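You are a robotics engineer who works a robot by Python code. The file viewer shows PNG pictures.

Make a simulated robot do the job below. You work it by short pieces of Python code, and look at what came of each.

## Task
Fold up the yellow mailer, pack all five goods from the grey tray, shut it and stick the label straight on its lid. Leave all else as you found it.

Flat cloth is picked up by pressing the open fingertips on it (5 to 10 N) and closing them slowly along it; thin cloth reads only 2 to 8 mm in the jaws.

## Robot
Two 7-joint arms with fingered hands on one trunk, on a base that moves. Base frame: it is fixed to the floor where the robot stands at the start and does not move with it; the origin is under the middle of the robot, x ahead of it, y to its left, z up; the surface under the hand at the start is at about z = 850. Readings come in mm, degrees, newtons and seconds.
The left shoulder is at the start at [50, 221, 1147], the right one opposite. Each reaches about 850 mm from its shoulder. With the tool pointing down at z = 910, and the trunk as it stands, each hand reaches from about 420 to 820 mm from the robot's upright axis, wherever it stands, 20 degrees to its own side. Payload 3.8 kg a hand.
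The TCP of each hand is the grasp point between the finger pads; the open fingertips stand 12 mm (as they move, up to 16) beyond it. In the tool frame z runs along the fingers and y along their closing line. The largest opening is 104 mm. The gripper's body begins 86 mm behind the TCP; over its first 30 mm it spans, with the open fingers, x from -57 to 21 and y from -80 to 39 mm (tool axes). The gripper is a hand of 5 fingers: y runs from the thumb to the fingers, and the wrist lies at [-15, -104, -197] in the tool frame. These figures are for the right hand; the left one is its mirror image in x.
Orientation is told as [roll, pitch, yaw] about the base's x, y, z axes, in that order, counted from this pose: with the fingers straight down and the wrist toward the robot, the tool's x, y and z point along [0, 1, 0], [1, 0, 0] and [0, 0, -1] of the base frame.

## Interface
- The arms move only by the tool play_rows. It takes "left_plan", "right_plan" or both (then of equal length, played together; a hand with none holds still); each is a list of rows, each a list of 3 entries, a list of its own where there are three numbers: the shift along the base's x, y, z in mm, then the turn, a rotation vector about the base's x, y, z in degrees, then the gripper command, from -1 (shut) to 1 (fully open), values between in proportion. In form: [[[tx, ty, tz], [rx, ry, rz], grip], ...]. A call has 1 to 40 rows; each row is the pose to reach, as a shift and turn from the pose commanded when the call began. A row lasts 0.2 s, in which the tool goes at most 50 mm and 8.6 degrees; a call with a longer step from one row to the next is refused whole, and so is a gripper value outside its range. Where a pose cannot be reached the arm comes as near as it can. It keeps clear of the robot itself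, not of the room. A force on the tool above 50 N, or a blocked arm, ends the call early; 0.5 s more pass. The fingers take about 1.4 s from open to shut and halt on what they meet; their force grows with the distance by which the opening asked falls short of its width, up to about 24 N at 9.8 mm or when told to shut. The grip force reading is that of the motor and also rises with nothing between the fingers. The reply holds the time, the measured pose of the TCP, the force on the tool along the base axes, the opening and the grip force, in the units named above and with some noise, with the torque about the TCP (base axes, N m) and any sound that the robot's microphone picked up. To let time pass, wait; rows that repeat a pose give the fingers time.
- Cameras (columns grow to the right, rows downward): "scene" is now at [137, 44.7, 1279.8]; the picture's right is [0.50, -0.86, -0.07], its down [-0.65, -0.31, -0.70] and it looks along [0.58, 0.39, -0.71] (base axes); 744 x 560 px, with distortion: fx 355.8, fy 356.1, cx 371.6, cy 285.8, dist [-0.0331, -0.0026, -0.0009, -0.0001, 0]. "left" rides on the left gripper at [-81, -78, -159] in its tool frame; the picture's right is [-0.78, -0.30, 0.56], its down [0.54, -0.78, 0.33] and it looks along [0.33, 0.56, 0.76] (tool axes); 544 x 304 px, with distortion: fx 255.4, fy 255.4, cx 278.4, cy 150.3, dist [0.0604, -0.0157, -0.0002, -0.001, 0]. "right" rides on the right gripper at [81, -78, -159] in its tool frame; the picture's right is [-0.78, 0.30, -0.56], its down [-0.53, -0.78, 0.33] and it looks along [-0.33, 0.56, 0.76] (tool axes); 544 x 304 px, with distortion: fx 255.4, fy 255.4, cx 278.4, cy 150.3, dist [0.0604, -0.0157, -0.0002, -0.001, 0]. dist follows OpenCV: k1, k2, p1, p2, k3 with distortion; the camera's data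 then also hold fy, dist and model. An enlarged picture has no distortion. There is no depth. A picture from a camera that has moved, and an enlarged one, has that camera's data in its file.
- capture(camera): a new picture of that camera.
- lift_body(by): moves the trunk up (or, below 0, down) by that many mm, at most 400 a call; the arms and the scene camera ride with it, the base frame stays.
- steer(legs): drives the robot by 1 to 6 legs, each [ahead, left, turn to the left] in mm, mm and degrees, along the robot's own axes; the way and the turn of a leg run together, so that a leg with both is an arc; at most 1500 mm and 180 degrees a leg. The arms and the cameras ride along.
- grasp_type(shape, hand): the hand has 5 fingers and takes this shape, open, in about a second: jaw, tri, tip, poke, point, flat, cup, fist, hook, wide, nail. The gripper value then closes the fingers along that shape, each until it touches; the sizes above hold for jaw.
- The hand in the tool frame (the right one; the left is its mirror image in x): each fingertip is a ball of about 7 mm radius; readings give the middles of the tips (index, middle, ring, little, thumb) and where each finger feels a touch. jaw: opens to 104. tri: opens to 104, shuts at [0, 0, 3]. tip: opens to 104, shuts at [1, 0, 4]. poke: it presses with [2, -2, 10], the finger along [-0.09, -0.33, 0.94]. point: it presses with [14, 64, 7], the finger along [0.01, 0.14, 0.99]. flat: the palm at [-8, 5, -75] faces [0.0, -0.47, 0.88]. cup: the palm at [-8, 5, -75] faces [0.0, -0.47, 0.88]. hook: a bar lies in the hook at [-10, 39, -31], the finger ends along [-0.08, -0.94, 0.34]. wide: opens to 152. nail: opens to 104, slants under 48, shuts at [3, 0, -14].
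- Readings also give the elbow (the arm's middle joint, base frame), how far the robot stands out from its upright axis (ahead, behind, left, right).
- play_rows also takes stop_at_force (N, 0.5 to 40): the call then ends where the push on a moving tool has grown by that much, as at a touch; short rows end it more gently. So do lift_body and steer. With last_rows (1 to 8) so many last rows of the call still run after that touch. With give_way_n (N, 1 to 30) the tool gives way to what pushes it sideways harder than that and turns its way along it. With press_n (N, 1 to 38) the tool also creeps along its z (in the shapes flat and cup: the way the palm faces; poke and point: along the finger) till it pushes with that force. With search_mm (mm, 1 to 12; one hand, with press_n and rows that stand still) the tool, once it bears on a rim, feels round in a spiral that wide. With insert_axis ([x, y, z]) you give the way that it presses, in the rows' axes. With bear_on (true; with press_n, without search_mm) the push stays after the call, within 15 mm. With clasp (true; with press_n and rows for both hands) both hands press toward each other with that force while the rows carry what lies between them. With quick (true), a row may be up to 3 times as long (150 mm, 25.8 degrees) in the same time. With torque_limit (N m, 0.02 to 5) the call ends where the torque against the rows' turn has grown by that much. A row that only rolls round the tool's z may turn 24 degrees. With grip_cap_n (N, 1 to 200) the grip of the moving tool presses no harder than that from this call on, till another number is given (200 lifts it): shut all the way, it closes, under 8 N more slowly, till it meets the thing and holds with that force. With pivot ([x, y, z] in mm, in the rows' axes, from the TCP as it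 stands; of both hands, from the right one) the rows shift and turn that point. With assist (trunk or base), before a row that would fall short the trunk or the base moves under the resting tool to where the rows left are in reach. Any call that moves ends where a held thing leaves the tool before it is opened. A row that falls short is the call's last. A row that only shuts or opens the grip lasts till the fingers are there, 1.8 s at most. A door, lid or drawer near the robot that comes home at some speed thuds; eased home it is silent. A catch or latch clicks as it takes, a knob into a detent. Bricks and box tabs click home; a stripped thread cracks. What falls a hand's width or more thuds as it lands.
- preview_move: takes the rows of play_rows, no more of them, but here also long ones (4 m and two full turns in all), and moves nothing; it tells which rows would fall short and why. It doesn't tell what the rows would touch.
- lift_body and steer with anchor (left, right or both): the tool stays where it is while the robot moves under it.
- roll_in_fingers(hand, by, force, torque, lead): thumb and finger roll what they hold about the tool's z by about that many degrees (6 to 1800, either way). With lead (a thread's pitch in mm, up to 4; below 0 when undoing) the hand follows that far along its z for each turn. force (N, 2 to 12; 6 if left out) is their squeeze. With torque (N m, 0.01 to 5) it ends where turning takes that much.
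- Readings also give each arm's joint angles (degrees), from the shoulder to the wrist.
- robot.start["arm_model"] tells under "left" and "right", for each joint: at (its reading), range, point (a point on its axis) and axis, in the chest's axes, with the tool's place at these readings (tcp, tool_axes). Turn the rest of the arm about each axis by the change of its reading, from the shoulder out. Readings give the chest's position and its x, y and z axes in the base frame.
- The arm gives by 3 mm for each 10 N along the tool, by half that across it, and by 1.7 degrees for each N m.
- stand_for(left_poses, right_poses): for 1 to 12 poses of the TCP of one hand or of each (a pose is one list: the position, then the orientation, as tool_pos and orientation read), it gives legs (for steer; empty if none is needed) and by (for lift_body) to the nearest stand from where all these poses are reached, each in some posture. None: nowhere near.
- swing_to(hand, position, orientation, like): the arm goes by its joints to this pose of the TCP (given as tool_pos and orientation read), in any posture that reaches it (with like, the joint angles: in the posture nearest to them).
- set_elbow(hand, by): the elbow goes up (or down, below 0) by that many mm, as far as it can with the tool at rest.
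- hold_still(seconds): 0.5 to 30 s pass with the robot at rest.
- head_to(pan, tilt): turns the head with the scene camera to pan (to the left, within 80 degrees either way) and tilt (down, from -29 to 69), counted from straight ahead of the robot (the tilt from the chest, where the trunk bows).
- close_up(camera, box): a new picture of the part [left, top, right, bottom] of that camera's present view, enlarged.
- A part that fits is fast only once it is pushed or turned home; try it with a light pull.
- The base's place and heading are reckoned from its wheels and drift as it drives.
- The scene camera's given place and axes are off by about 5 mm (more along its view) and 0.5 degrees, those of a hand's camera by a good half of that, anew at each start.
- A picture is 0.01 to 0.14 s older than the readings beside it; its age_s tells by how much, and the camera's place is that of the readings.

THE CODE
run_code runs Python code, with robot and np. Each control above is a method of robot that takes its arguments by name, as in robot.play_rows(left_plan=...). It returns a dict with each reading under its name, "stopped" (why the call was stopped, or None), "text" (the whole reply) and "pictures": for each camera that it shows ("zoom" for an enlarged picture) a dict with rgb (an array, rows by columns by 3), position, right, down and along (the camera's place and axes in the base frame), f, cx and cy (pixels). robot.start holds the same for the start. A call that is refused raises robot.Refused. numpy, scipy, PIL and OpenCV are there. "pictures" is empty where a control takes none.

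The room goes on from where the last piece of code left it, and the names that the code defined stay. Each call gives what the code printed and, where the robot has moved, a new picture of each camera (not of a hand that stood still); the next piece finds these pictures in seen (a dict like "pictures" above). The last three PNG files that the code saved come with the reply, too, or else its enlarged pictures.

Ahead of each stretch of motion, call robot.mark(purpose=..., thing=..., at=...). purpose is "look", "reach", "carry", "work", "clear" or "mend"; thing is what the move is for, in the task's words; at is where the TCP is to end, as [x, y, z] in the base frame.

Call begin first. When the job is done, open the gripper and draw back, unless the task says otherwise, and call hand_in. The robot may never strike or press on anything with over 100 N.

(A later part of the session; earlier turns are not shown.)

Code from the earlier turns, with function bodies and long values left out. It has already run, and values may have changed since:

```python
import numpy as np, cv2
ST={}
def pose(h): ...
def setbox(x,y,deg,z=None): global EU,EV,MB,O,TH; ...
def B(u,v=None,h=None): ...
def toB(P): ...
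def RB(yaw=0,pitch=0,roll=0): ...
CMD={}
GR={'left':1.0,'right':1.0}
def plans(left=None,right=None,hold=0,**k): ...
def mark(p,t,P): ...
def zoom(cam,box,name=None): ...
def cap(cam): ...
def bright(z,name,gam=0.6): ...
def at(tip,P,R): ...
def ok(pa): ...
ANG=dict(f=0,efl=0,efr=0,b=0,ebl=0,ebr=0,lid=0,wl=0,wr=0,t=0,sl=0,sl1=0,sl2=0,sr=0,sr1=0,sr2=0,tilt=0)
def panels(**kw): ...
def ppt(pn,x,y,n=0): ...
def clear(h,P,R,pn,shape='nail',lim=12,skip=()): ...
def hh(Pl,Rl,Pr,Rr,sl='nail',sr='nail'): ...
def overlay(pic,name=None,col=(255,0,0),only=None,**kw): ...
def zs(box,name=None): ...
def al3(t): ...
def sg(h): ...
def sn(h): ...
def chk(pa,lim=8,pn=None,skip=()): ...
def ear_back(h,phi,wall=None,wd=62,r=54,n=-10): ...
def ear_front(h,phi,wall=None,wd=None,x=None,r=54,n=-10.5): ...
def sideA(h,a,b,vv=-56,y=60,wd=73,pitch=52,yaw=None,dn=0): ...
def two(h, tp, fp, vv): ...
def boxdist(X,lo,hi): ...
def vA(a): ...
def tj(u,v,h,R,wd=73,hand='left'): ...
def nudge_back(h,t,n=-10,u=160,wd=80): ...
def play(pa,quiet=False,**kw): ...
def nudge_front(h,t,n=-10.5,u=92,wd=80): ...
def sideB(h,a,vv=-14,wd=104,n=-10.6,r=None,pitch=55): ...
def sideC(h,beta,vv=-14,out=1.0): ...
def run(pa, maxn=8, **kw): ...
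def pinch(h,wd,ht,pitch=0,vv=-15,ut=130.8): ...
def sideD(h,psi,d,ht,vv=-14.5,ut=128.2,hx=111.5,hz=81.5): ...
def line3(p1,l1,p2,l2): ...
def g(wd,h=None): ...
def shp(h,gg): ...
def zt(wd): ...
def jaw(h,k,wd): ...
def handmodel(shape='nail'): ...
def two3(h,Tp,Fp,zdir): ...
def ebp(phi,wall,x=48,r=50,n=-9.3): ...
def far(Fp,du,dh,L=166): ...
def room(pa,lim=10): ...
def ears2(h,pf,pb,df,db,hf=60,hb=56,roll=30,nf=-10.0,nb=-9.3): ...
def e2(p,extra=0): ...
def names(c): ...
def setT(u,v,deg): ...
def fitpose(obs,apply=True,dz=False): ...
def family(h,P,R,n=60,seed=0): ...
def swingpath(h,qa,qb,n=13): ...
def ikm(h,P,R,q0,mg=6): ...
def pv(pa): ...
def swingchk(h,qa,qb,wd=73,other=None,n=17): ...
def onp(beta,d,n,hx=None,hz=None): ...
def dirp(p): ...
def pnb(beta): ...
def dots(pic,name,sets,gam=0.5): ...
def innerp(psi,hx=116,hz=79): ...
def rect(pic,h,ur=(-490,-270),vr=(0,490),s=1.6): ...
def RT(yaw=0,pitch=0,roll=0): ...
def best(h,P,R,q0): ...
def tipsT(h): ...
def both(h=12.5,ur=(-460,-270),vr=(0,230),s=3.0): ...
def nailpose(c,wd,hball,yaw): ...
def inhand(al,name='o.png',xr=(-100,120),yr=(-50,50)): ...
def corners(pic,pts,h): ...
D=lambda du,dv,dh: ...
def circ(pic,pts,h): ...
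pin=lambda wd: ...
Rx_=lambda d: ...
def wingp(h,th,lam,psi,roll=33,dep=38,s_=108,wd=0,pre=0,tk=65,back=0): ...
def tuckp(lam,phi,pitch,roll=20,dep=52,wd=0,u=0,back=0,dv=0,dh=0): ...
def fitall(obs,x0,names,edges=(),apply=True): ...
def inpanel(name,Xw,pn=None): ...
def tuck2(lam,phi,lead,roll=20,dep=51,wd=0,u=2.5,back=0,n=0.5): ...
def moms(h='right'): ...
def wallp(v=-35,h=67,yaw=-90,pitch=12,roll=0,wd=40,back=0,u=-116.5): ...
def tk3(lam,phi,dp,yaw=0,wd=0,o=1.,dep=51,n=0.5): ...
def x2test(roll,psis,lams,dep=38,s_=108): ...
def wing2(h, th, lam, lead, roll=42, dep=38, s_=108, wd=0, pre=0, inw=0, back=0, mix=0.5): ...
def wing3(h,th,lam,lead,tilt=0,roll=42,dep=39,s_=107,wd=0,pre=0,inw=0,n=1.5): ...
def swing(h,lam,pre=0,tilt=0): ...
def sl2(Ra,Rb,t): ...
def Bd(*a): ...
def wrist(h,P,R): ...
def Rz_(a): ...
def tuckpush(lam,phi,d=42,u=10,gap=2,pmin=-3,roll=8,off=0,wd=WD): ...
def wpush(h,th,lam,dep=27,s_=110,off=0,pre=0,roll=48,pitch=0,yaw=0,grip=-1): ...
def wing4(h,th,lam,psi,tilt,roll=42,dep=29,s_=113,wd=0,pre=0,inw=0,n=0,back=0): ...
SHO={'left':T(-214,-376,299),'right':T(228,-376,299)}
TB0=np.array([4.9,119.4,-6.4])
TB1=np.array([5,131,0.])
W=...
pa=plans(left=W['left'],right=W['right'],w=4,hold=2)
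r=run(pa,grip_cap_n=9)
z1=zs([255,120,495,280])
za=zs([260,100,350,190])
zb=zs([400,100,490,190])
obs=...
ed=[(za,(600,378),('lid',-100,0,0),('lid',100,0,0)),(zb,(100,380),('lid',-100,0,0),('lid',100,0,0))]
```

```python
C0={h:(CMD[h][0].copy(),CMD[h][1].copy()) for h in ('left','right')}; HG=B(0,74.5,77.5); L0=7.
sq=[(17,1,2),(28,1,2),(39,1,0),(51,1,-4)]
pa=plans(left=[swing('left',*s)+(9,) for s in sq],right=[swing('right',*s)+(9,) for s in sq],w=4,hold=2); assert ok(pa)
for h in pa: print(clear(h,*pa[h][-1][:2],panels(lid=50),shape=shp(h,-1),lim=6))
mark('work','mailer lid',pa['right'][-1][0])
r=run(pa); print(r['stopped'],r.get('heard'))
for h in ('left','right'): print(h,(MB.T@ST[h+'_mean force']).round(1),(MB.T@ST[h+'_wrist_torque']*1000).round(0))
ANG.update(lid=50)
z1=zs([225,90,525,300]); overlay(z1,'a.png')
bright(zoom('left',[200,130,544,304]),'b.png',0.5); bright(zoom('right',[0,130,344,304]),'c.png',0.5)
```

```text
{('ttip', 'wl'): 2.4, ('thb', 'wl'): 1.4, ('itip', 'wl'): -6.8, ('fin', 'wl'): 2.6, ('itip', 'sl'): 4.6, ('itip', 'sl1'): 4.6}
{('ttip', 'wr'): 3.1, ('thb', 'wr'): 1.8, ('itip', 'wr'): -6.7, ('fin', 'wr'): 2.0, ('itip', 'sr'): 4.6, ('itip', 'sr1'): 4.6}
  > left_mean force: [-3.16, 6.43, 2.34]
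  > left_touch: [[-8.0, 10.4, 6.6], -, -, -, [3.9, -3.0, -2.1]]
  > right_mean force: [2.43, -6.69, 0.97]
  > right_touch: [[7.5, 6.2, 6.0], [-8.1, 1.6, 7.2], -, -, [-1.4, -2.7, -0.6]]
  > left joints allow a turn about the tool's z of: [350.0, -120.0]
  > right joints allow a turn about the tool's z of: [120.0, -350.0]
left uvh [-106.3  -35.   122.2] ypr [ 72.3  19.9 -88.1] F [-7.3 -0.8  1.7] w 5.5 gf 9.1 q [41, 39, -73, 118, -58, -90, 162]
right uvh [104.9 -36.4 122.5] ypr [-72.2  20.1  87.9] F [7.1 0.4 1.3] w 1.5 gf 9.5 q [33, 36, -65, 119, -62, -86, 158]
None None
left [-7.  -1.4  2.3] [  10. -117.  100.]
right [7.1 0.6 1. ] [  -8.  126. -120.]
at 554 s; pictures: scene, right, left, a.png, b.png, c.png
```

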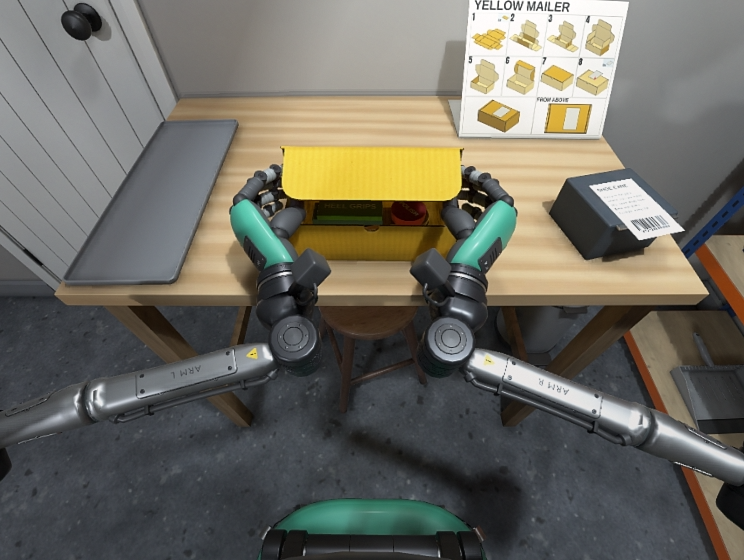

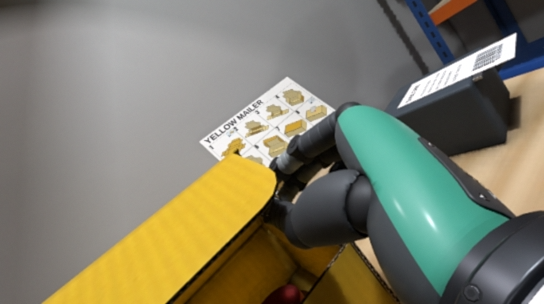

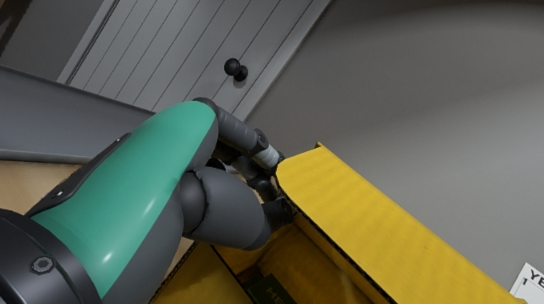

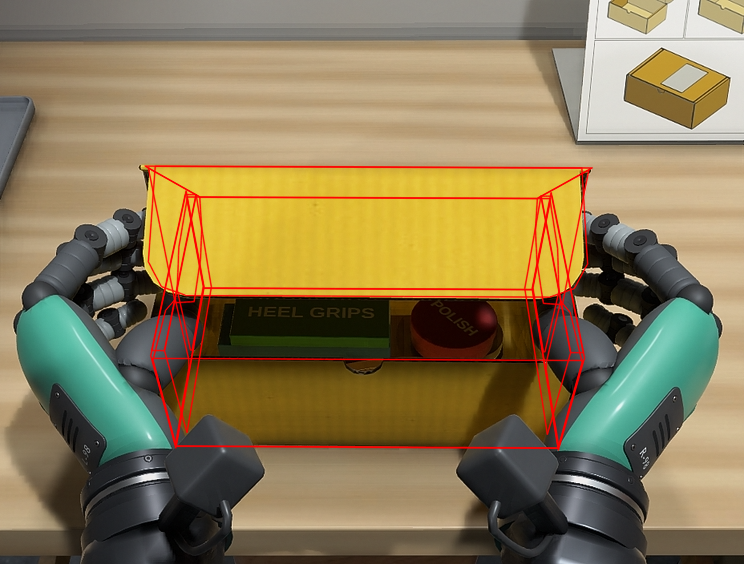

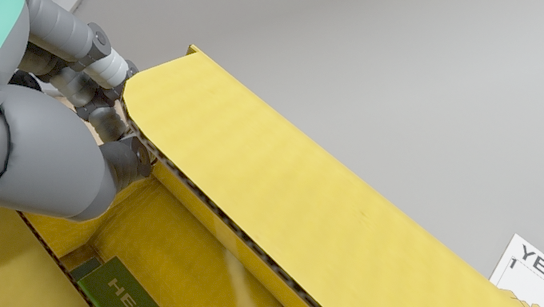

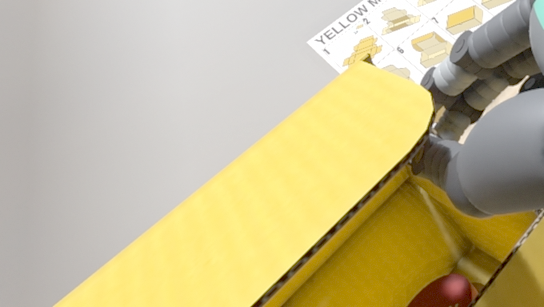

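```python
Pl,_=pose('left'); Pr,_=pose('right'); Rl=CMD['left'][1].copy(); Rr=CMD['right'][1].copy(); PlC=CMD['left'][0].copy()
p0=tuckpush(50,62,d=27,u=5,off=9,pmin=4)[0]; RRT=p0[1]; Rr1=Rz_(-16)@Rr
n=4
rows_r=[(Pr+Bd(3,0,0)*min(1,(i+1)/3),Rr,-1+(g(26)+1)*min(1,(i+1)/3)) for i in range(n)]+[(Pr+Bd(3,0,0)+Bd(5,-40,2)*t,Rr,g(28)) for t in (.2,.55,.9,1)]
PlN=PlC+Bd(-6.5,0,0)
rows_l=[(PlC+(PlN-PlC)*min(1,(i+1)/2),Rl,-1) for i in range(len(rows_r))]
pa1={'left':rows_l,'right':rows_r}; assert ok(pa1)
sv=(CMD['right'],GR['right']); CMD['right']=(rows_r[-1][0],Rr); GR['right']=g(28)
wr=[(B(180,-66,132),Rr1,g(36),30),(B(195,-15,185),sl2(Rr1,RRT,.35),g(50),30),(B(125,-15,225),sl2(Rr1,RRT,.75),g(60),30),(B(40,-22,198),RRT,g(60),30),p0+(15,)]
pa2=plans(right=wr,w=8); CMD['right'],GR['right']=sv
chk(pa2,pn=panels(lid=50,wl=90,wr=90),lim=10); room(pa2)
print(ok({'right':rows_r+pa2['right']}),len(rows_r+pa2['right']),toB(p0[0]).round(0))
```

```text
19 rows; near: {} hands (51, 'cam', 'cam', 0)
room {}
True 27 [  5. -30. 182.]
at 554 s; pictures: scene
```

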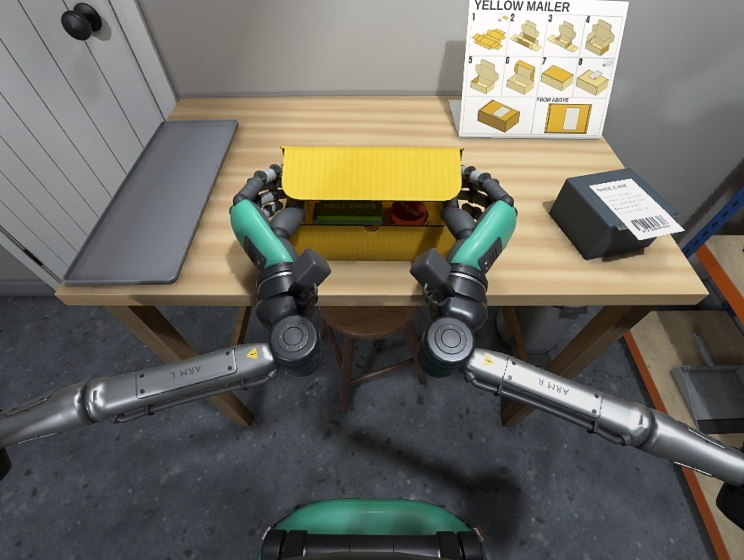

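```python
mark('clear','mailer lid wings',rows_r[-1][0])
r=run(pa1); print(r['stopped'],r.get('heard'))
ANG.update(wl=90,wr=90)
z1=zs([225,90,525,300]); overlay(z1,'a.png'); overlay(cap('right'),'c.png')
```

```text
> left_touch: [[-6.9, 5.9, 5.2], -, -, -, [1.6, -2.1, 0.2]]
  > left joints allow a turn about the tool's z of: [340.0, -120.0]
  > right joints allow a turn about the tool's z of: [110.0, -270.0]
left uvh [-111.6  -37.   120.6] ypr [ 72.   19.9 -87.9] F [-2.4 -0.2  2.9] w 6.8 gf 9.0 q [42, 41, -74, 119, -57, -90, 163]
right uvh [111.7 -76.7 128.1] ypr [-71.7  20.3  87.5] F [-0.5  0.5 -0.4] w 27.8 gf 0.0 q [29, 40, -66, 126, -65, -88, 156]
None None
at 557 s; pictures: scene, right, left, a.png, c.png
```

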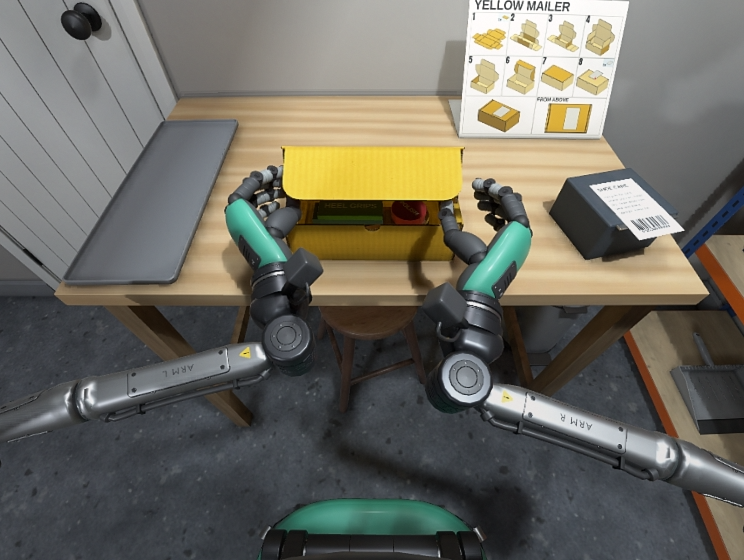

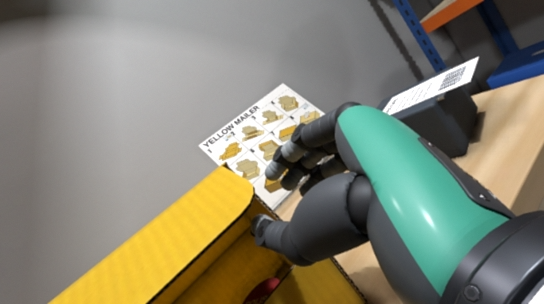

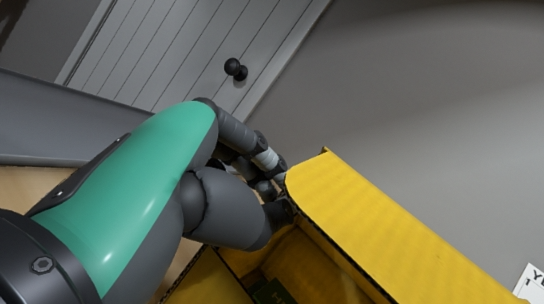

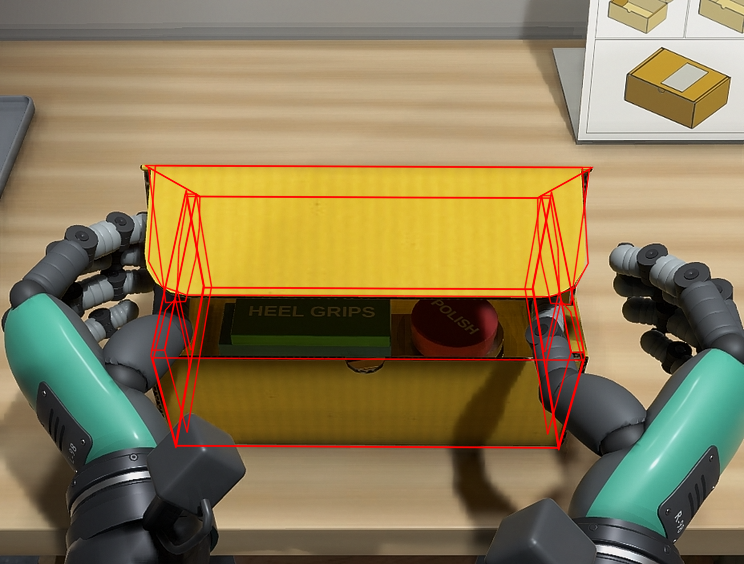

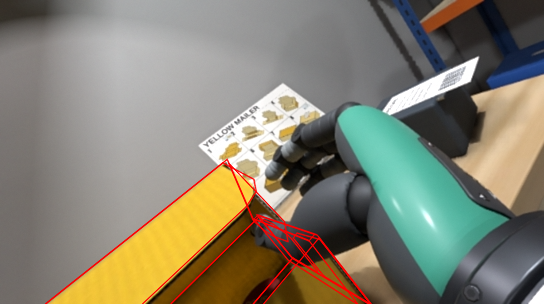

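```python
p1=tuckpush(50,72,d=29,u=5,pmin=-12,gap=0.5); print(p1[2],p1[3].round(0)); p1=p1[0]
RRT=p1[1]; p0=(p1[0]+Bd(-0,-2,16),RRT,g(60))
wr=[(B(180,-66,132),Rr1,g(36),30),(B(195,-15,185),sl2(Rr1,RRT,.35),g(50),30),(B(125,-15,225),sl2(Rr1,RRT,.75),g(60),30),(B(40,-22,200),RRT,g(60),30),p0+(15,),p1+(5,)]
pa=plans(right=wr,w=8,hold=2); chk({'right':pa['right'][:-5]},pn=panels(lid=50,wl=90,wr=90),lim=10); assert ok(pa)
mark('reach','mailer lid',p1[0])
r=run(pa,grip_cap_n=200); print(r['stopped'],r.get('heard'))
for h in ('left','right'): print(h,(MB.T@ST[h+'_mean force']).round(1))
ANG.update(t=72)
z1=zs([225,90,525,300]); overlay(z1,'a.png'); overlay(cap('left'),'b.png'); overlay(cap('right'),'c.png')
P,R=pose('right'); print([inpanel('t',P+R@np.array(t)).round(1) for t in ST['right_fingertips']][-1],[inpanel('lid',P+R@np.array(t)).round(1) for t in ST['right_fingertips']])
```

```text
-10.5 [  5. -65. 163.]
21 rows; near: {('r', 'ttip', 't'): (7.8, 20)} hands (56, 'cam', 'cam', 0)
  > left_mean force: [-0.06, 1.18, 1.81]
  > left_touch: [[-6.4, 5.0, 4.9], -, -, -, [2.2, -3.9, 0.7]]
  > right_mean force: [0.07, -0.19, 0.33]
  > right joints allow a turn about the tool's z of: [100.0, -130.0]
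right uvh [  3.4 -28.3 159.3] ypr [  0.1 -10.5   7.7] F [-0.1  0.5  0.3] w 59.3 gf 0.0 q [78, 20, -55, 96, 51, -100, 62]
None None
left [-1.2  0.2  1.8]
right [0.2 0.  0.3]
[  3.9  28.9 -11.1] [array([ -4. ,  97.5, -12.9]), array([14. , 95.9, -9.8]), array([ 30.5,  97.4, -11.6]), array([ 47.5,  99. , -21.7]), array([  3.9, 163. ,  24. ])]
at 562 s; pictures: scene, right, a.png, b.png, c.png
```

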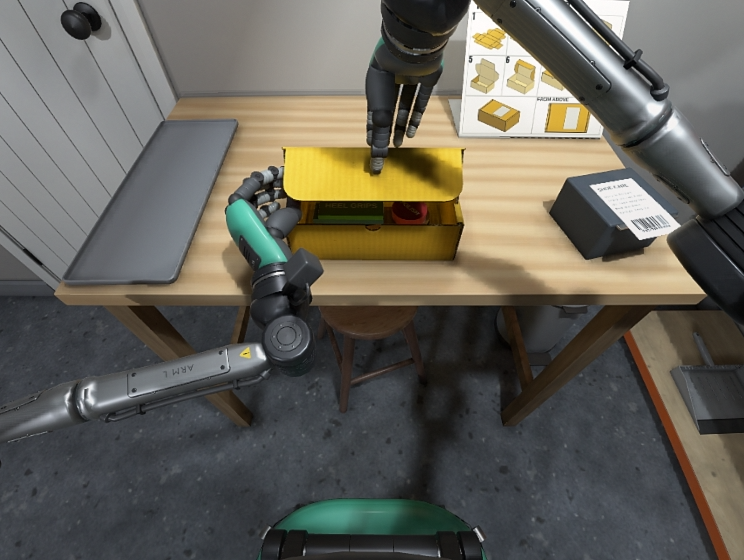

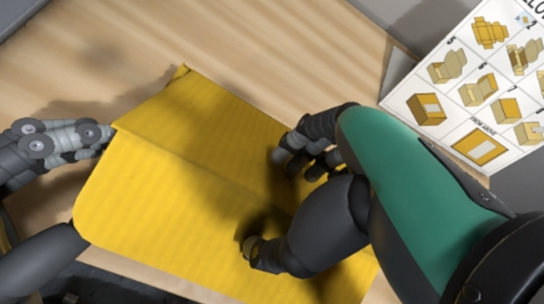

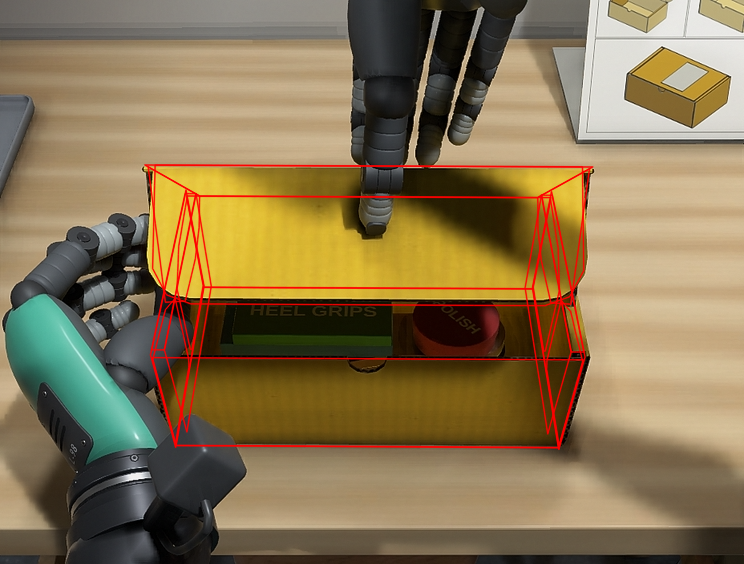

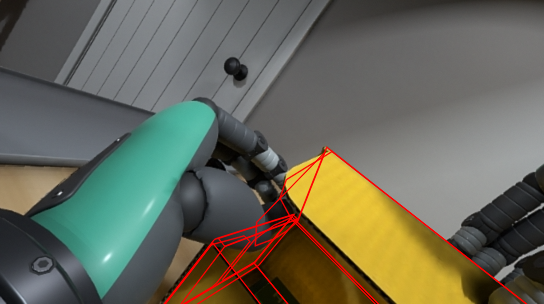

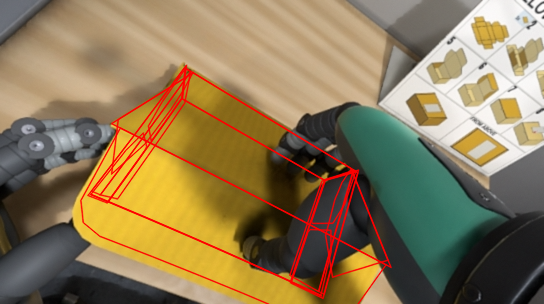

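```python
setT(6,138.8,-0.1); ANG.update(t=66,lid=50)
Pl,_=pose('left'); Rl=CMD['left'][1].copy(); Rl1=Rz_(16)@Rl
RBS=RB(-18,-13,-22); PBS=B(-55,84,63)
print(round(np.linalg.norm(wrist('left',PBS,RBS)-SHO['left'])),clear('left',PBS,RBS,panels(),shape=shp('left',-1),lim=10),hh(PBS,RBS,*pose('right'),shp('left',-1),shp('right',g(60))))
n=4
rows_l=[(Pl+Bd(-2,0,0)*min(1,(i+1)/3),Rl,-1+(g(26)+1)*min(1,(i+1)/3)) for i in range(n)]+[(Pl+Bd(-2,0,0)+Bd(-5,-40,-1)*t,Rl,g(28)) for t in (.2,.55,.9,1)]
sv=(CMD['left'],GR['left']); CMD['left']=(rows_l[-1][0],Rl); GR['left']=g(28)
wl=[(B(-182,-66,128),Rl1,g(20),30),(B(-215,5,155),sl2(Rl1,RBS,.35),g(5),30),(B(-190,70,150),sl2(Rl1,RBS,.8),-1,30),(B(-135,98,115),RBS,-1,30),(B(-72,96,73),RBS,-1,25),(PBS,RBS,-1,8)]
rows2=plans(left=wl,w=8,hold=2)['left']; CMD['left'],GR['left']=sv
chk({'left':rows2},lim=10); room({'left':rows2})
PrC,RrC=CMD['right'][:2]
paL={'left':rows_l+rows2}; paL['right']=[(PrC+Bd(0,0,-2.5)*min(1,(i+1)/2),RrC,g(60)) for i in range(len(paL['left']))]
print(ok(paL),len(paL['left']))
```

```text
573 {('ttip', 'b'): -5.7, ('thb', 'b'): -2.4, ('itip', 'b'): 7.1, ('ttip', 'lid'): 7.7, ('thb', 'lid'): -2.4} (32, 'cam', 'fin')
27 rows; near: {('l', 'ttip', 'b'): (-5.7, 24), ('l', 'ttip', 'lid'): (5.3, 22), ('l', 'thb', 'b'): (-2.4, 24), ('l', 'thb', 'lid'): (-2.4, 24), ('l', 'itip', 'b'): (7.1, 24)} hands (32, 'cam', 'fin', 24)
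room {}
True 35
at 562 s; pictures: scene
```

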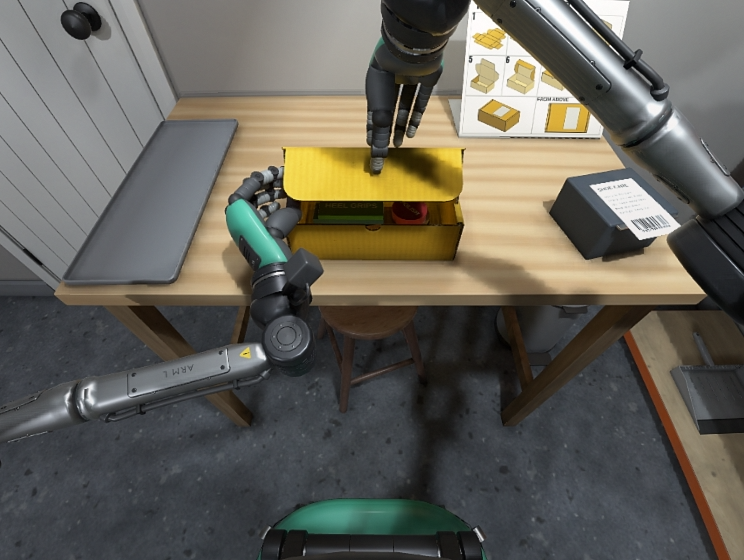

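```python
pa={k:v[:8] for k,v in paL.items()}
mark('clear','mailer lid wings',pa['left'][-1][0])
r=run(pa,grip_cap_n=200); print(r['stopped'],r.get('heard'))
z1=zs([225,90,525,300]); overlay(z1,'a.png'); overlay(cap('left'),'b.png'); overlay(cap('right'),'c.png')
```

```text
> right_touch: [-, [-16.4, 36.7, 11.5], -, -, [-0.5, -34.3, 8.1]]
  > left joints allow a turn about the tool's z of: [340.0, -110.0]
  > right joints allow a turn about the tool's z of: [100.0, -140.0]
left uvh [-118.7  -77.7  120.3] ypr [ 71.8  20.2 -87.7] F [-0.4 -0.6  0.7] w 27.6 gf 0.1 q [39, 44, -76, 126, -60, -94, 163]
right uvh [  3.2 -28.4 156.2] ypr [  0.1 -10.4   7.7] F [-0.1  0.9  2.3] w 60.3 gf 0.1 q [78, 20, -55, 97, 50, -100, 62]
None None
at 565 s; pictures: scene, right, left, a.png, b.png, c.png
```

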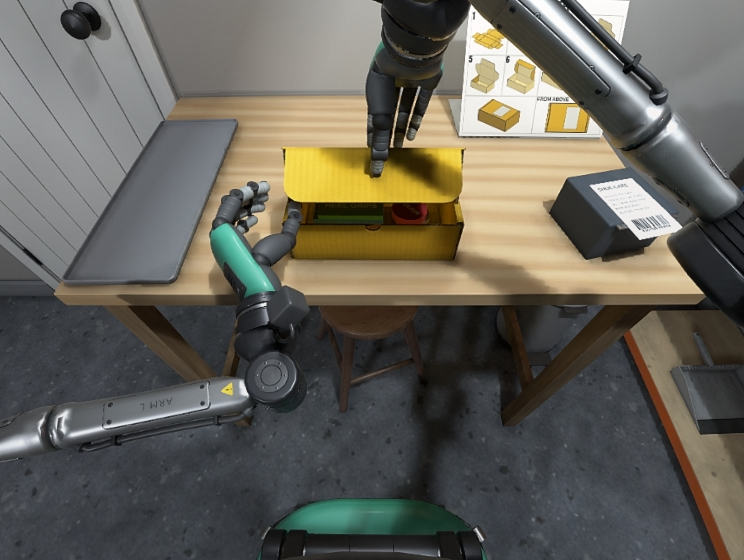

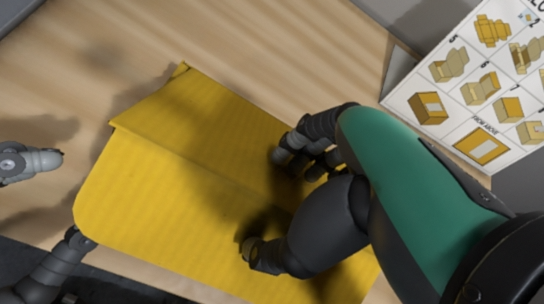

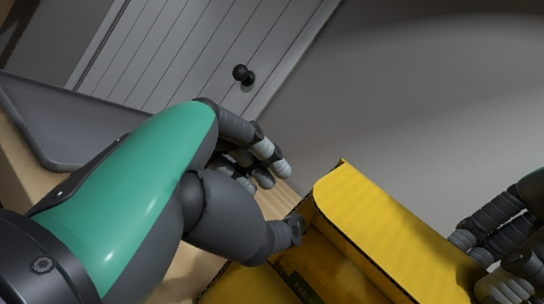

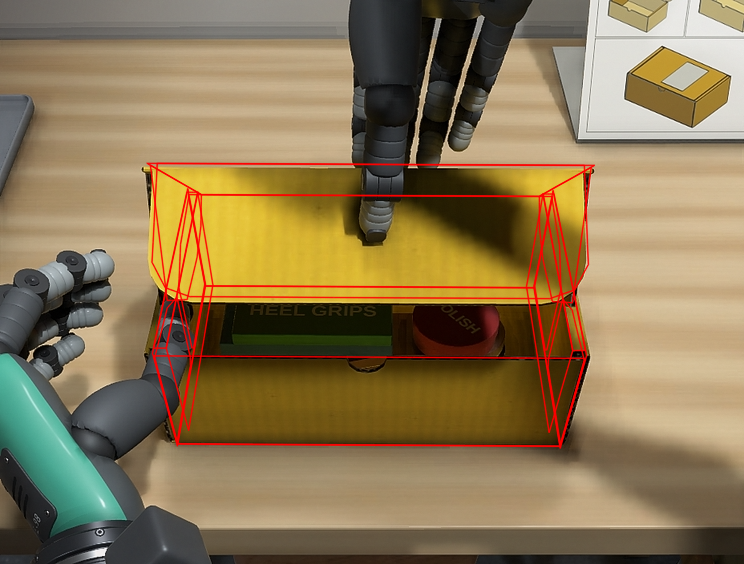

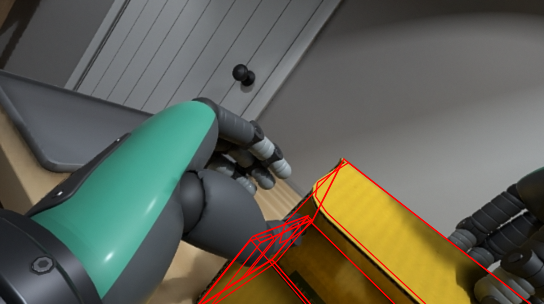

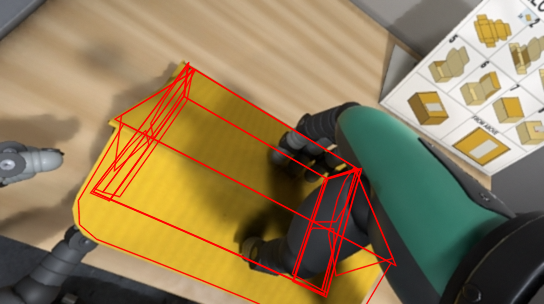

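```python
setT(5,137.8,-0.1); ANG.update(t=69,lid=50.5)
PBS=B(-55,85.5,63)
wl=[(B(-182,-66,128),Rl1,g(20),30),(B(-215,5,155),sl2(Rl1,RBS,.35),g(5),30),(B(-190,70,150),sl2(Rl1,RBS,.8),-1,30),(B(-135,98,115),RBS,-1,30),(B(-72,96,73),RBS,-1,25),(PBS,RBS,-1,8)]
pa=plans(left=wl,w=8,hold=2); assert ok(pa)
mark('reach','yellow mailer',PBS)
r=run(pa); print(r['stopped'],r.get('heard'))
for h in ('left','right'): print(h,(MB.T@ST[h+'_mean force']).round(1))
P,R=pose('left'); print([toB(P+R@np.array(t)).round(1) for t in ST['left_fingertips']])
z1=zs([225,90,525,300]); overlay(z1,'a.png'); overlay(cap('left'),'b.png'); overlay(cap('right'),'c.png')
```

```text
> left_mean force: [1.45, 0.3, 0.77]
  > left_touch: [-, -, -, -, [1.2, -11.8, -11.7]]
  > right_mean force: [-0.57, -0.34, 1.19]
  > right_touch: [-, -, -, -, [-0.7, -32.7, 8.2]]
  > left joints allow a turn about the tool's z of: [40.0, -70.0]
left uvh [-54.7  86.4  63.5] ypr [-18.1 -12.9 -22. ] F [1.5 2.1 1.1] w 0.0 gf 15.6 q [83, 22, -68, 58, 82, -67, 21]
None None
left [0.1 1.5 0.8]
right [ 0.2 -0.6  1.2]
[array([-46.9,  85.8,  61.9]), array([-61.6,  89.9,  55.2]), array([-79.1,  92. ,  54.1]), array([-95.6,  99.9,  58.3]), array([-54.6,  90.8,  62.3])]
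at 571 s; pictures: scene, left, a.png, b.png, c.png
```

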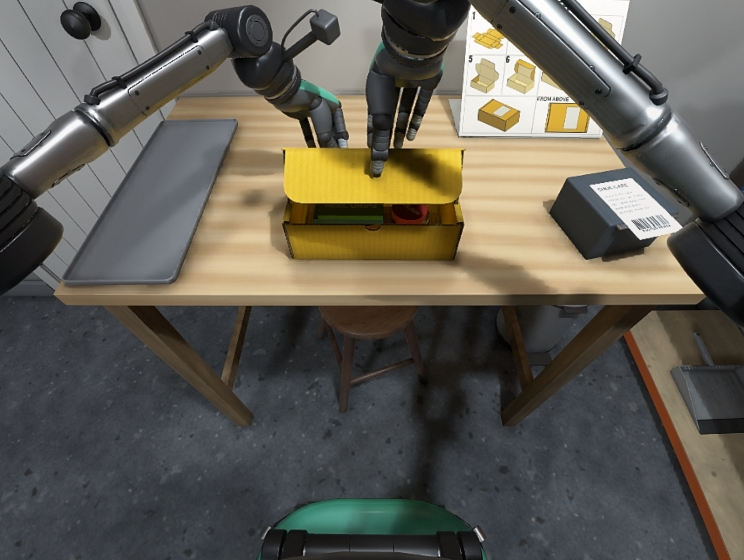

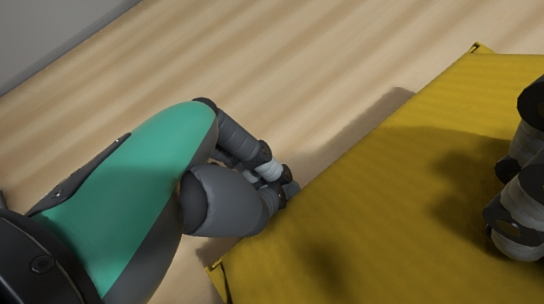

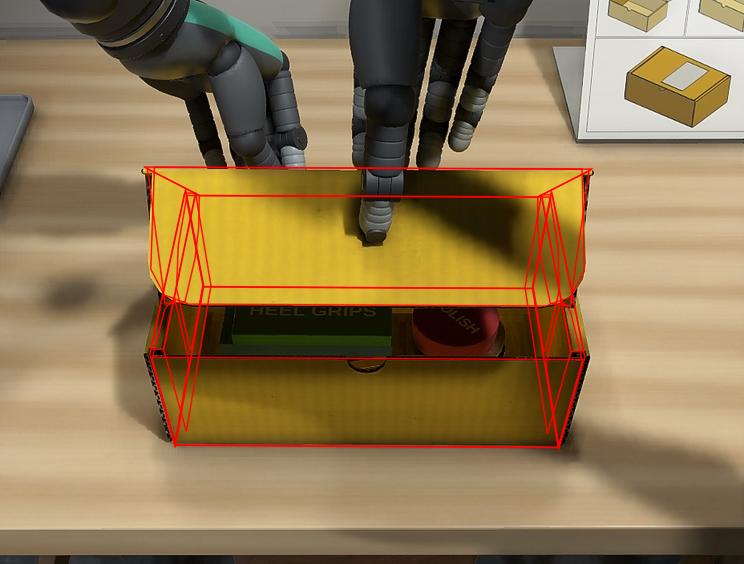

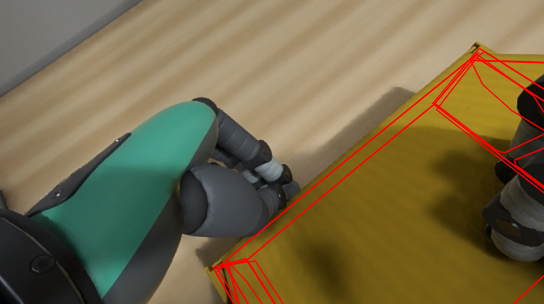

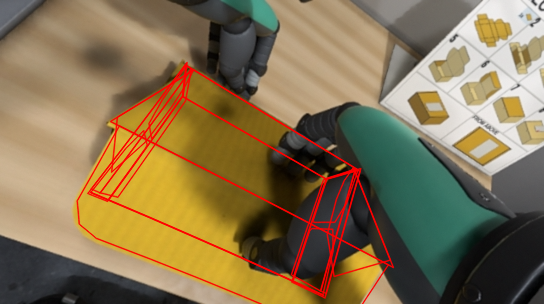

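```python
W=[tuckpush(51.5,88,d=28,u=5,pmin=-12,gap=1,off=-1.5),tuckpush(54,108,d=27,u=5,pmin=-12,gap=1,off=-3.5)]
for w_ in W: print(w_[2],w_[3].round(0),clear('right',w_[0][0],w_[0][1],w_[1],shape=shp('right',g(60)),lim=6))
pa=plans(right=[w_[0]+(5,) for w_ in W],w=4,hold=2); assert ok(pa)
mark('work','mailer tuck flap',pa['right'][-1][0])
r=run(pa); print(r['stopped'],r.get('heard'))
for h in ('left','right'): print(h,(MB.T@ST[h+'_mean force']).round(1))
ANG.update(lid=54,t=106)
z1=zs([255,120,495,280]); overlay(z1,'a.png'); overlay(cap('left'),'b.png'); overlay(cap('right'),'c.png')
```

```text
-5.75 [  5. -62. 151.] {('itip', 'lid'): 3.5, ('ttip', 't'): 0.5}
-3.25 [  5. -56. 138.] {('itip', 'lid'): 3.6, ('ttip', 't'): -1.5}
  > left_mean force: [1.68, 1.16, -0.64]
  > right_mean force: [-3.12, -1.08, 3.5]
  > right_touch: [-, -, -, -, [-0.4, -34.2, 5.6]]
  > right joints allow a turn about the tool's z of: [110.0, -150.0]
right uvh [  4.9 -20.1 140.9] ypr [ 0.2 -3.6  7.8] F [-1.  -2.8  3.1] w 60.6 gf 0.0 q [76, 24, -58, 102, 44, -94, 64]
None None
left [-0.7  1.9 -0.6]
right [ 0.2 -3.3  3.5]
at 575 s; pictures: scene, right, a.png, b.png, c.png
```

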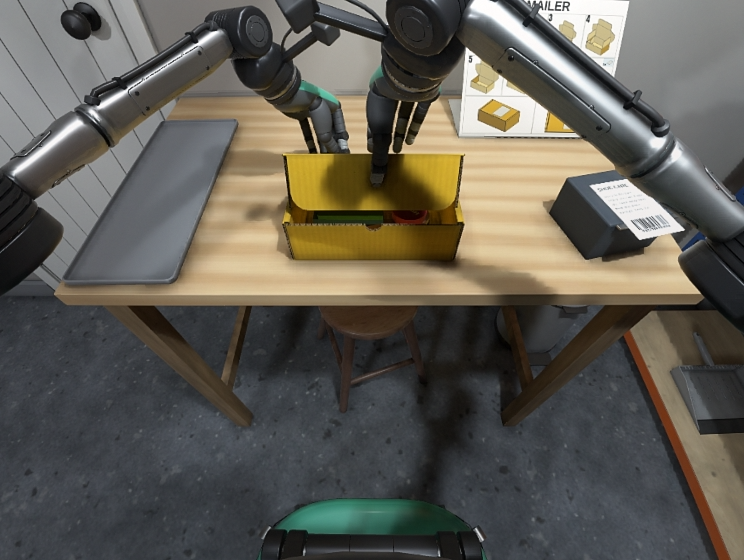

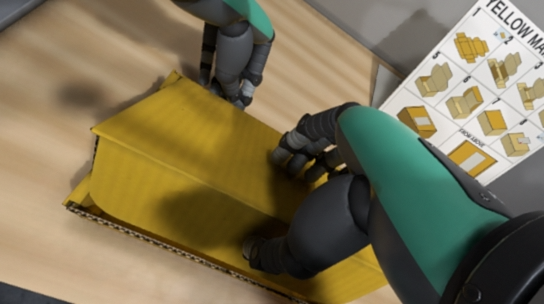

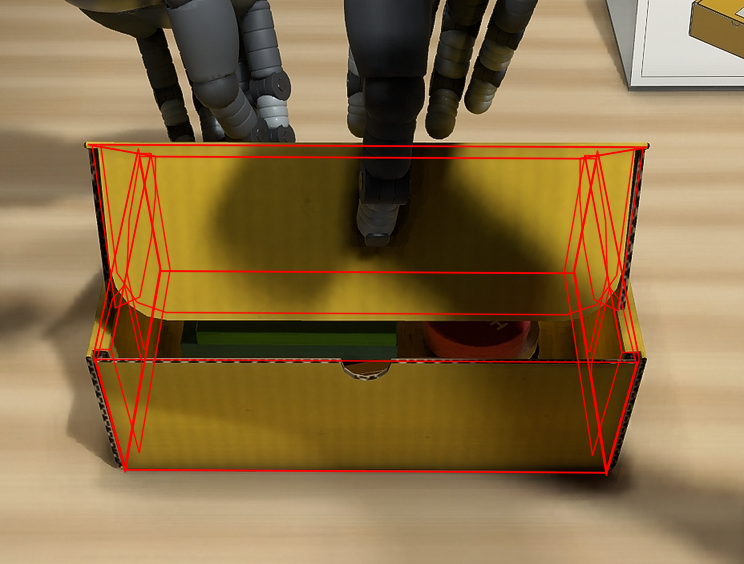

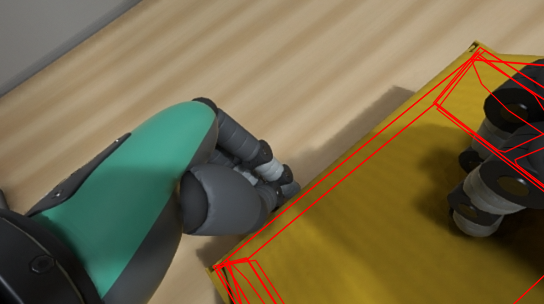

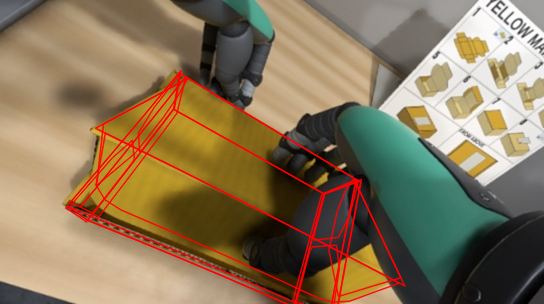

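```python
zr=zoom('right',[50,110,290,290]); bright(zr,'c.png',0.5); bright(z1,'a.png',0.6)
```

```text
at 577 s; pictures: c.png, a.png
```

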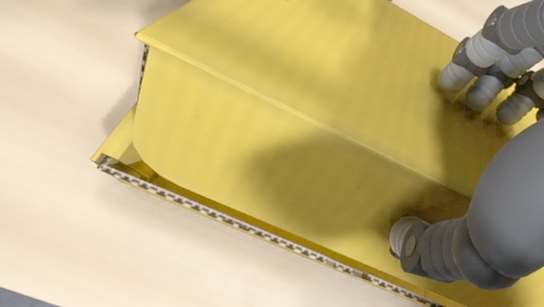

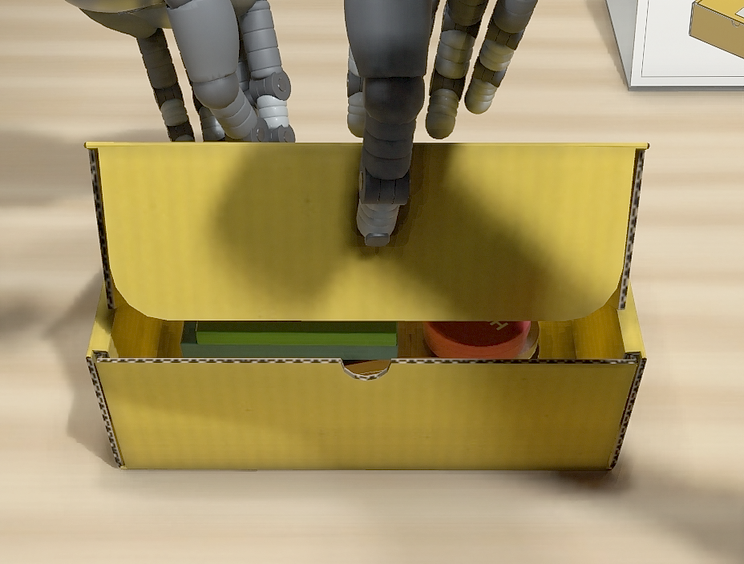

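```python
def rayB(pic,uv):
    d=np.array(pic['along'])+np.array(pic['right'])*(uv[0]-pic['cx'])/pic['f']+np.array(pic['down'])*(uv[1]-pic['cy'])/pic['f']
    return toB(np.array(pic['position'])),MB.T@d
def vh(a,b):
    (o1,d1),(o2,d2)=rayB(*a),rayB(*b); t=np.linalg.solve(np.c_[d1[1:],-d2[1:]],o2[1:]-o1[1:]); return (o1+t[0]*d1).round(1),(o2+t[1]*d2).round(1)
from PIL import Image
im=np.asarray(zr['rgb']).astype(int)
print([(y,im[y,250].tolist()) for y in range(210,240,1)])
im=np.asarray(z1['rgb']).astype(int); print([(y,im[y,290].tolist()) for y in list(range(317,324))+list(range(354,366))])
```

```text
[(210, [173, 139, 40]), (211, [173, 140, 40]), (212, [173, 139, 40]), (213, [174, 140, 43]), (214, [174, 140, 49]), (215, [143, 109, 29]), (216, [99, 65, 0]), (217, [95, 61, 0]), (218, [95, 60, 0]), (219, [95, 60, 1]), (220, [92, 58, 0]), (221, [89, 56, 0]), (222, [87, 55, 3]), (223, [83, 52, 5]), (224, [97, 68, 28]), (225, [151, 124, 90]), (226, [163, 139, 111]), (227, [110, 92, 69]), (228, [55, 41, 23]), (229, [69, 55, 38]), (230, [125, 108, 87]), (231, [178, 157, 126]), (232, [185, 157, 114]), (233, [163, 130, 74]), (234, [155, 120, 60]), (235, [164, 132, 80]), (236, [187, 158, 117]), (237, [187, 161, 127]), (238, [180, 156, 124]), (239, [181, 157, 124])]
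[(317, [141, 113, 33]), (318, [135, 108, 28]), (319, [162, 137, 67]), (320, [77, 61, 13]), (321, [7, 1, 0]), (322, [19, 19, 2]), (323, [14, 15, 0]), (354, [32, 41, 22]), (355, [32, 39, 20]), (356, [35, 38, 18]), (357, [31, 26, 1]), (358, [153, 139, 112]), (359, [92, 75, 52]), (360, [38, 23, 2]), (361, [117, 100, 74]), (362, [169, 148, 109]), (363, [124, 100, 44]), (364, [122, 95, 28]), (365, [126, 98, 26])]
at 577 s; pictures: none, as the robot has not moved
```

```python
print('tip outer',vh((z1,(290,319.8)),(zr,(250,215.2))))
print('wall inner top',vh((z1,(290,357.5)),(zr,(250,224.3))))
print('wall outer top',vh((z1,(290,362.6)),(zr,(250,232.2))))
print('crease',vh((z1,(290,145)),(zr,(250,93))))
for t in (98,100,102,104): print(t,np.round(ppt(panels(lid=54.5,t=t)['t'],0,69.5,-2.25),1))
```

```text
tip outer (array([-32.3, -71. ,  97.6]), array([-54. , -71. ,  97.6]))
wall inner top (array([-33.2, -72.8,  77.4]), array([-51.9, -72.8,  77.4]))
wall outer top (array([-33.1, -75.8,  77.2]), array([-50.1, -75.8,  77.2]))
crease (array([-30. , -43.8, 163.4]), array([-73.4, -43.8, 163.4]))
98 [  0.  -76.4 100.2]
100 [  0.  -74.3  99.1]
102 [  0.  -72.1  98. ]
104 [  0.  -69.9  97. ]
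at 577 s; pictures: none, as the robot has not moved
```

```python
W=[tuckpush(55,108,d=26.5,u=5,pmin=-12,gap=1,off=-7.5),tuckpush(62,108,d=26,u=5,pmin=-12,gap=1,off=-7.5),tuckpush(69,107,d=25.5,u=5,pmin=-12,gap=1,off=-6.5)]
for w_ in W: print(w_[2],w_[3].round(0),clear('right',w_[0][0],w_[0][1],w_[1],shape=shp('right',g(60)),lim=6))
pa=plans(right=[w_[0]+(5,) for w_ in W],w=4,hold=2); assert ok(pa)
mark('work','mailer lid',pa['right'][-1][0])
r=play(pa,stop_at_force=9); print(r['stopped'],r.get('heard'))
for h in ('left','right'): print(h,(MB.T@ST[h+'_wrist_force']).round(1))
ANG.update(lid=69,t=107)
z1=zs([255,120,495,280]); bright(z1,'a.png',0.6); overlay(z1,'b.png'); zr=zoom('right',[50,110,290,290]); bright(zr,'c.png',0.5)
```

```text
-3.75 [  5. -53. 135.] {('thb', 'lid'): 3.3, ('itip', 'lid'): 3.6, ('ttip', 't'): -5.5, ('thb', 't'): 1.9}
2.75 [  5. -59. 120.] {('thb', 'lid'): 2.9, ('itip', 'lid'): 3.5, ('ttip', 't'): -5.5, ('thb', 't'): 1.8}
9.75 [  5. -64. 104.] {('thb', 'lid'): 4.0, ('itip', 'lid'): 3.6, ('ttip', 't'): -4.5, ('thb', 't'): 3.1}
  > left_mean force: [2.36, 0.93, -0.31]
  > right_mean force: [-2.37, -0.78, 3.92]
  > right_touch: [-, [-15.3, 37.1, 12.5], [-32.5, 35.1, 8.1], -, [0.3, -35.2, 5.0]]
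  > right joints allow a turn about the tool's z of: [110.0, -220.0]
right uvh [  3.7 -29.6 114.6] ypr [0.3 9.9 8. ] F [-0.5 -1.7  4.4] w 60.6 gf 0.6 q [70, 29, -63, 114, 29, -88, 70]
None None
left [-0.3  2.1  0. ]
right [-0.5 -1.7  4.4]
at 584 s; pictures: scene, right, a.png, b.png, c.png
```

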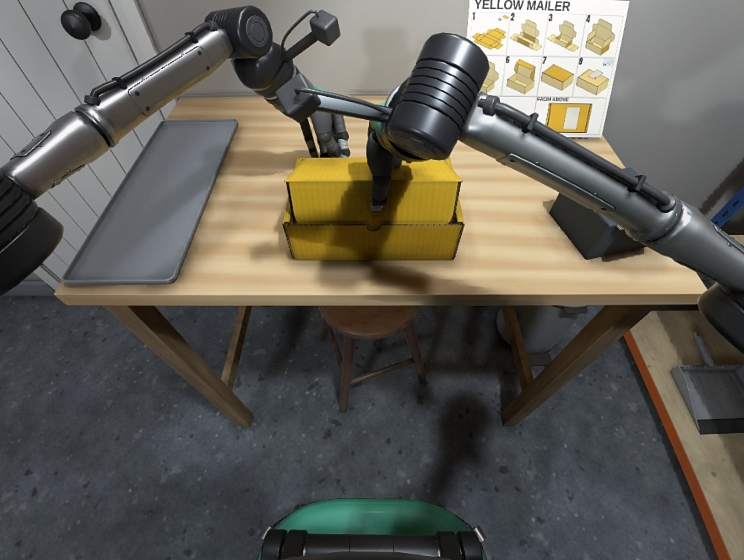

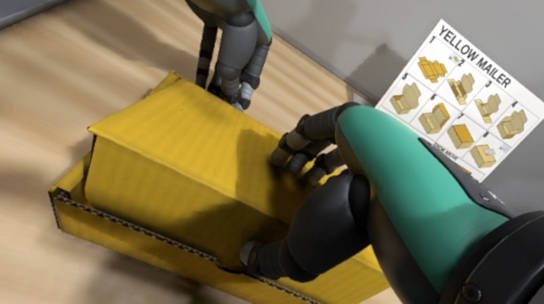

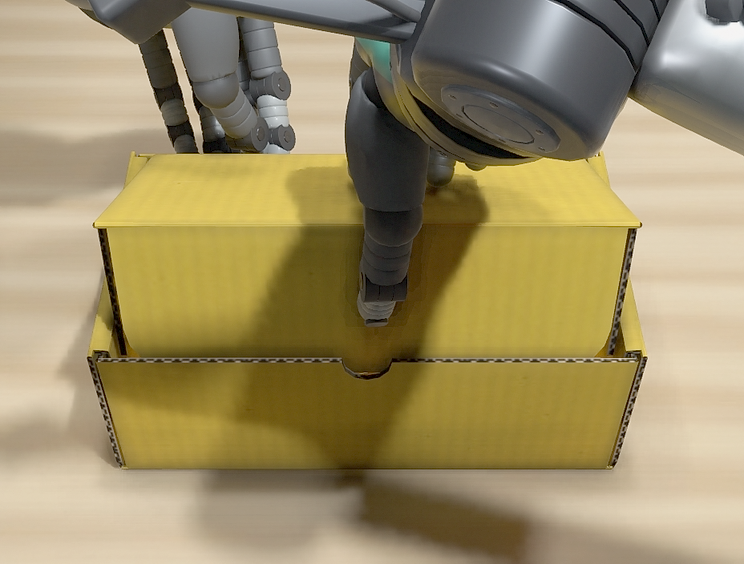

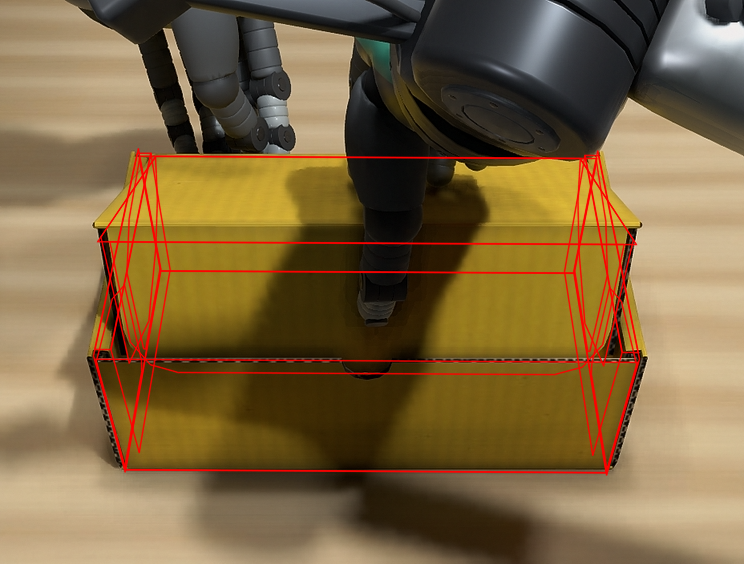

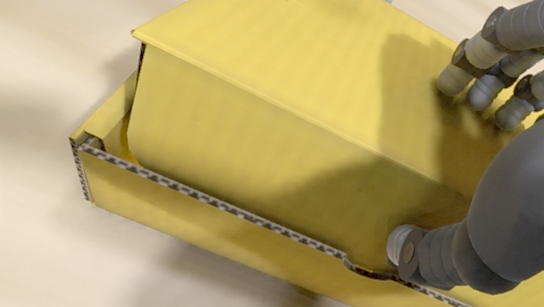

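```python
P,R=pose('right'); pn=panels(lid=66.8,t=107); fm=inpanel('lid',P+R@np.array(ST['right_fingertips'][1]),pn); print(fm.round(1), inpanel('lid',CMD['right'][0]+R@jaw('right','m',60),pn).round(1))
def lidpress(lam,wd,pitch,s_=80,u=14,n=-8.,roll=6):
    pn=panels(lid=lam,t=95); R_=RB(0,pitch,roll); P=at(jaw('right','m',wd),B(*ppt(pn['lid'],u,s_,n)),R_)
    print(lam,'thumb',toB(P+R_@jaw('right','t',wd)).round(0)); return (P,R_,g(wd))
s0=float(fm[1])
W=[lidpress(70,64,11,s0)+(5,),lidpress(73,84,11,s0)+(6,),lidpress(80,96,10,s0)+(6,),lidpress(86,96,8,s0)+(5,)]
pa=plans(right=W,w=4,hold=2); assert ok(pa)
mark('work','mailer lid',pa['right'][-1][0])
r=run(pa,stop_at_force=16); print(r['stopped'],r.get('heard'))
for h in ('left','right'): print(h,(MB.T@ST[h+'_wrist_force']).round(1))
ANG.update(lid=85,t=93)
z1=zs([255,120,495,280]); bright(z1,'a.png',0.6); overlay(z1,'b.png'); zr=zoom('right',[50,110,290,290]); bright(zr,'c.png',0.5)
```

```text
[14.  77.  -9.7] [15.5 73.4 -7.8]
70 thumb [  3. -73.  99.]
73 thumb [  3. -95.  91.]
80 thumb [   3. -110.   82.]
86 thumb [   3. -112.   78.]
  > left_mean force: [0.07, 0.24, -0.07]
  > right_mean force: [1.87, -0.03, 4.23]
  > right_touch: [-, [-15.0, 58.7, 11.2], -, -, -]
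  > right joints allow a turn about the tool's z of: [100.0, -230.0]
right uvh [  1.1 -58.2  91.2] ypr [-0.3  9.   5.8] F [0.2 2.7 3.6] w 95.1 gf 0.1 q [69, 29, -67, 118, 26, -91, 74]
None None
left [ 0.3 -0.1  0.2]
right [0.2 2.7 3.6]
at 591 s; pictures: scene, right, a.png, b.png, c.png
```

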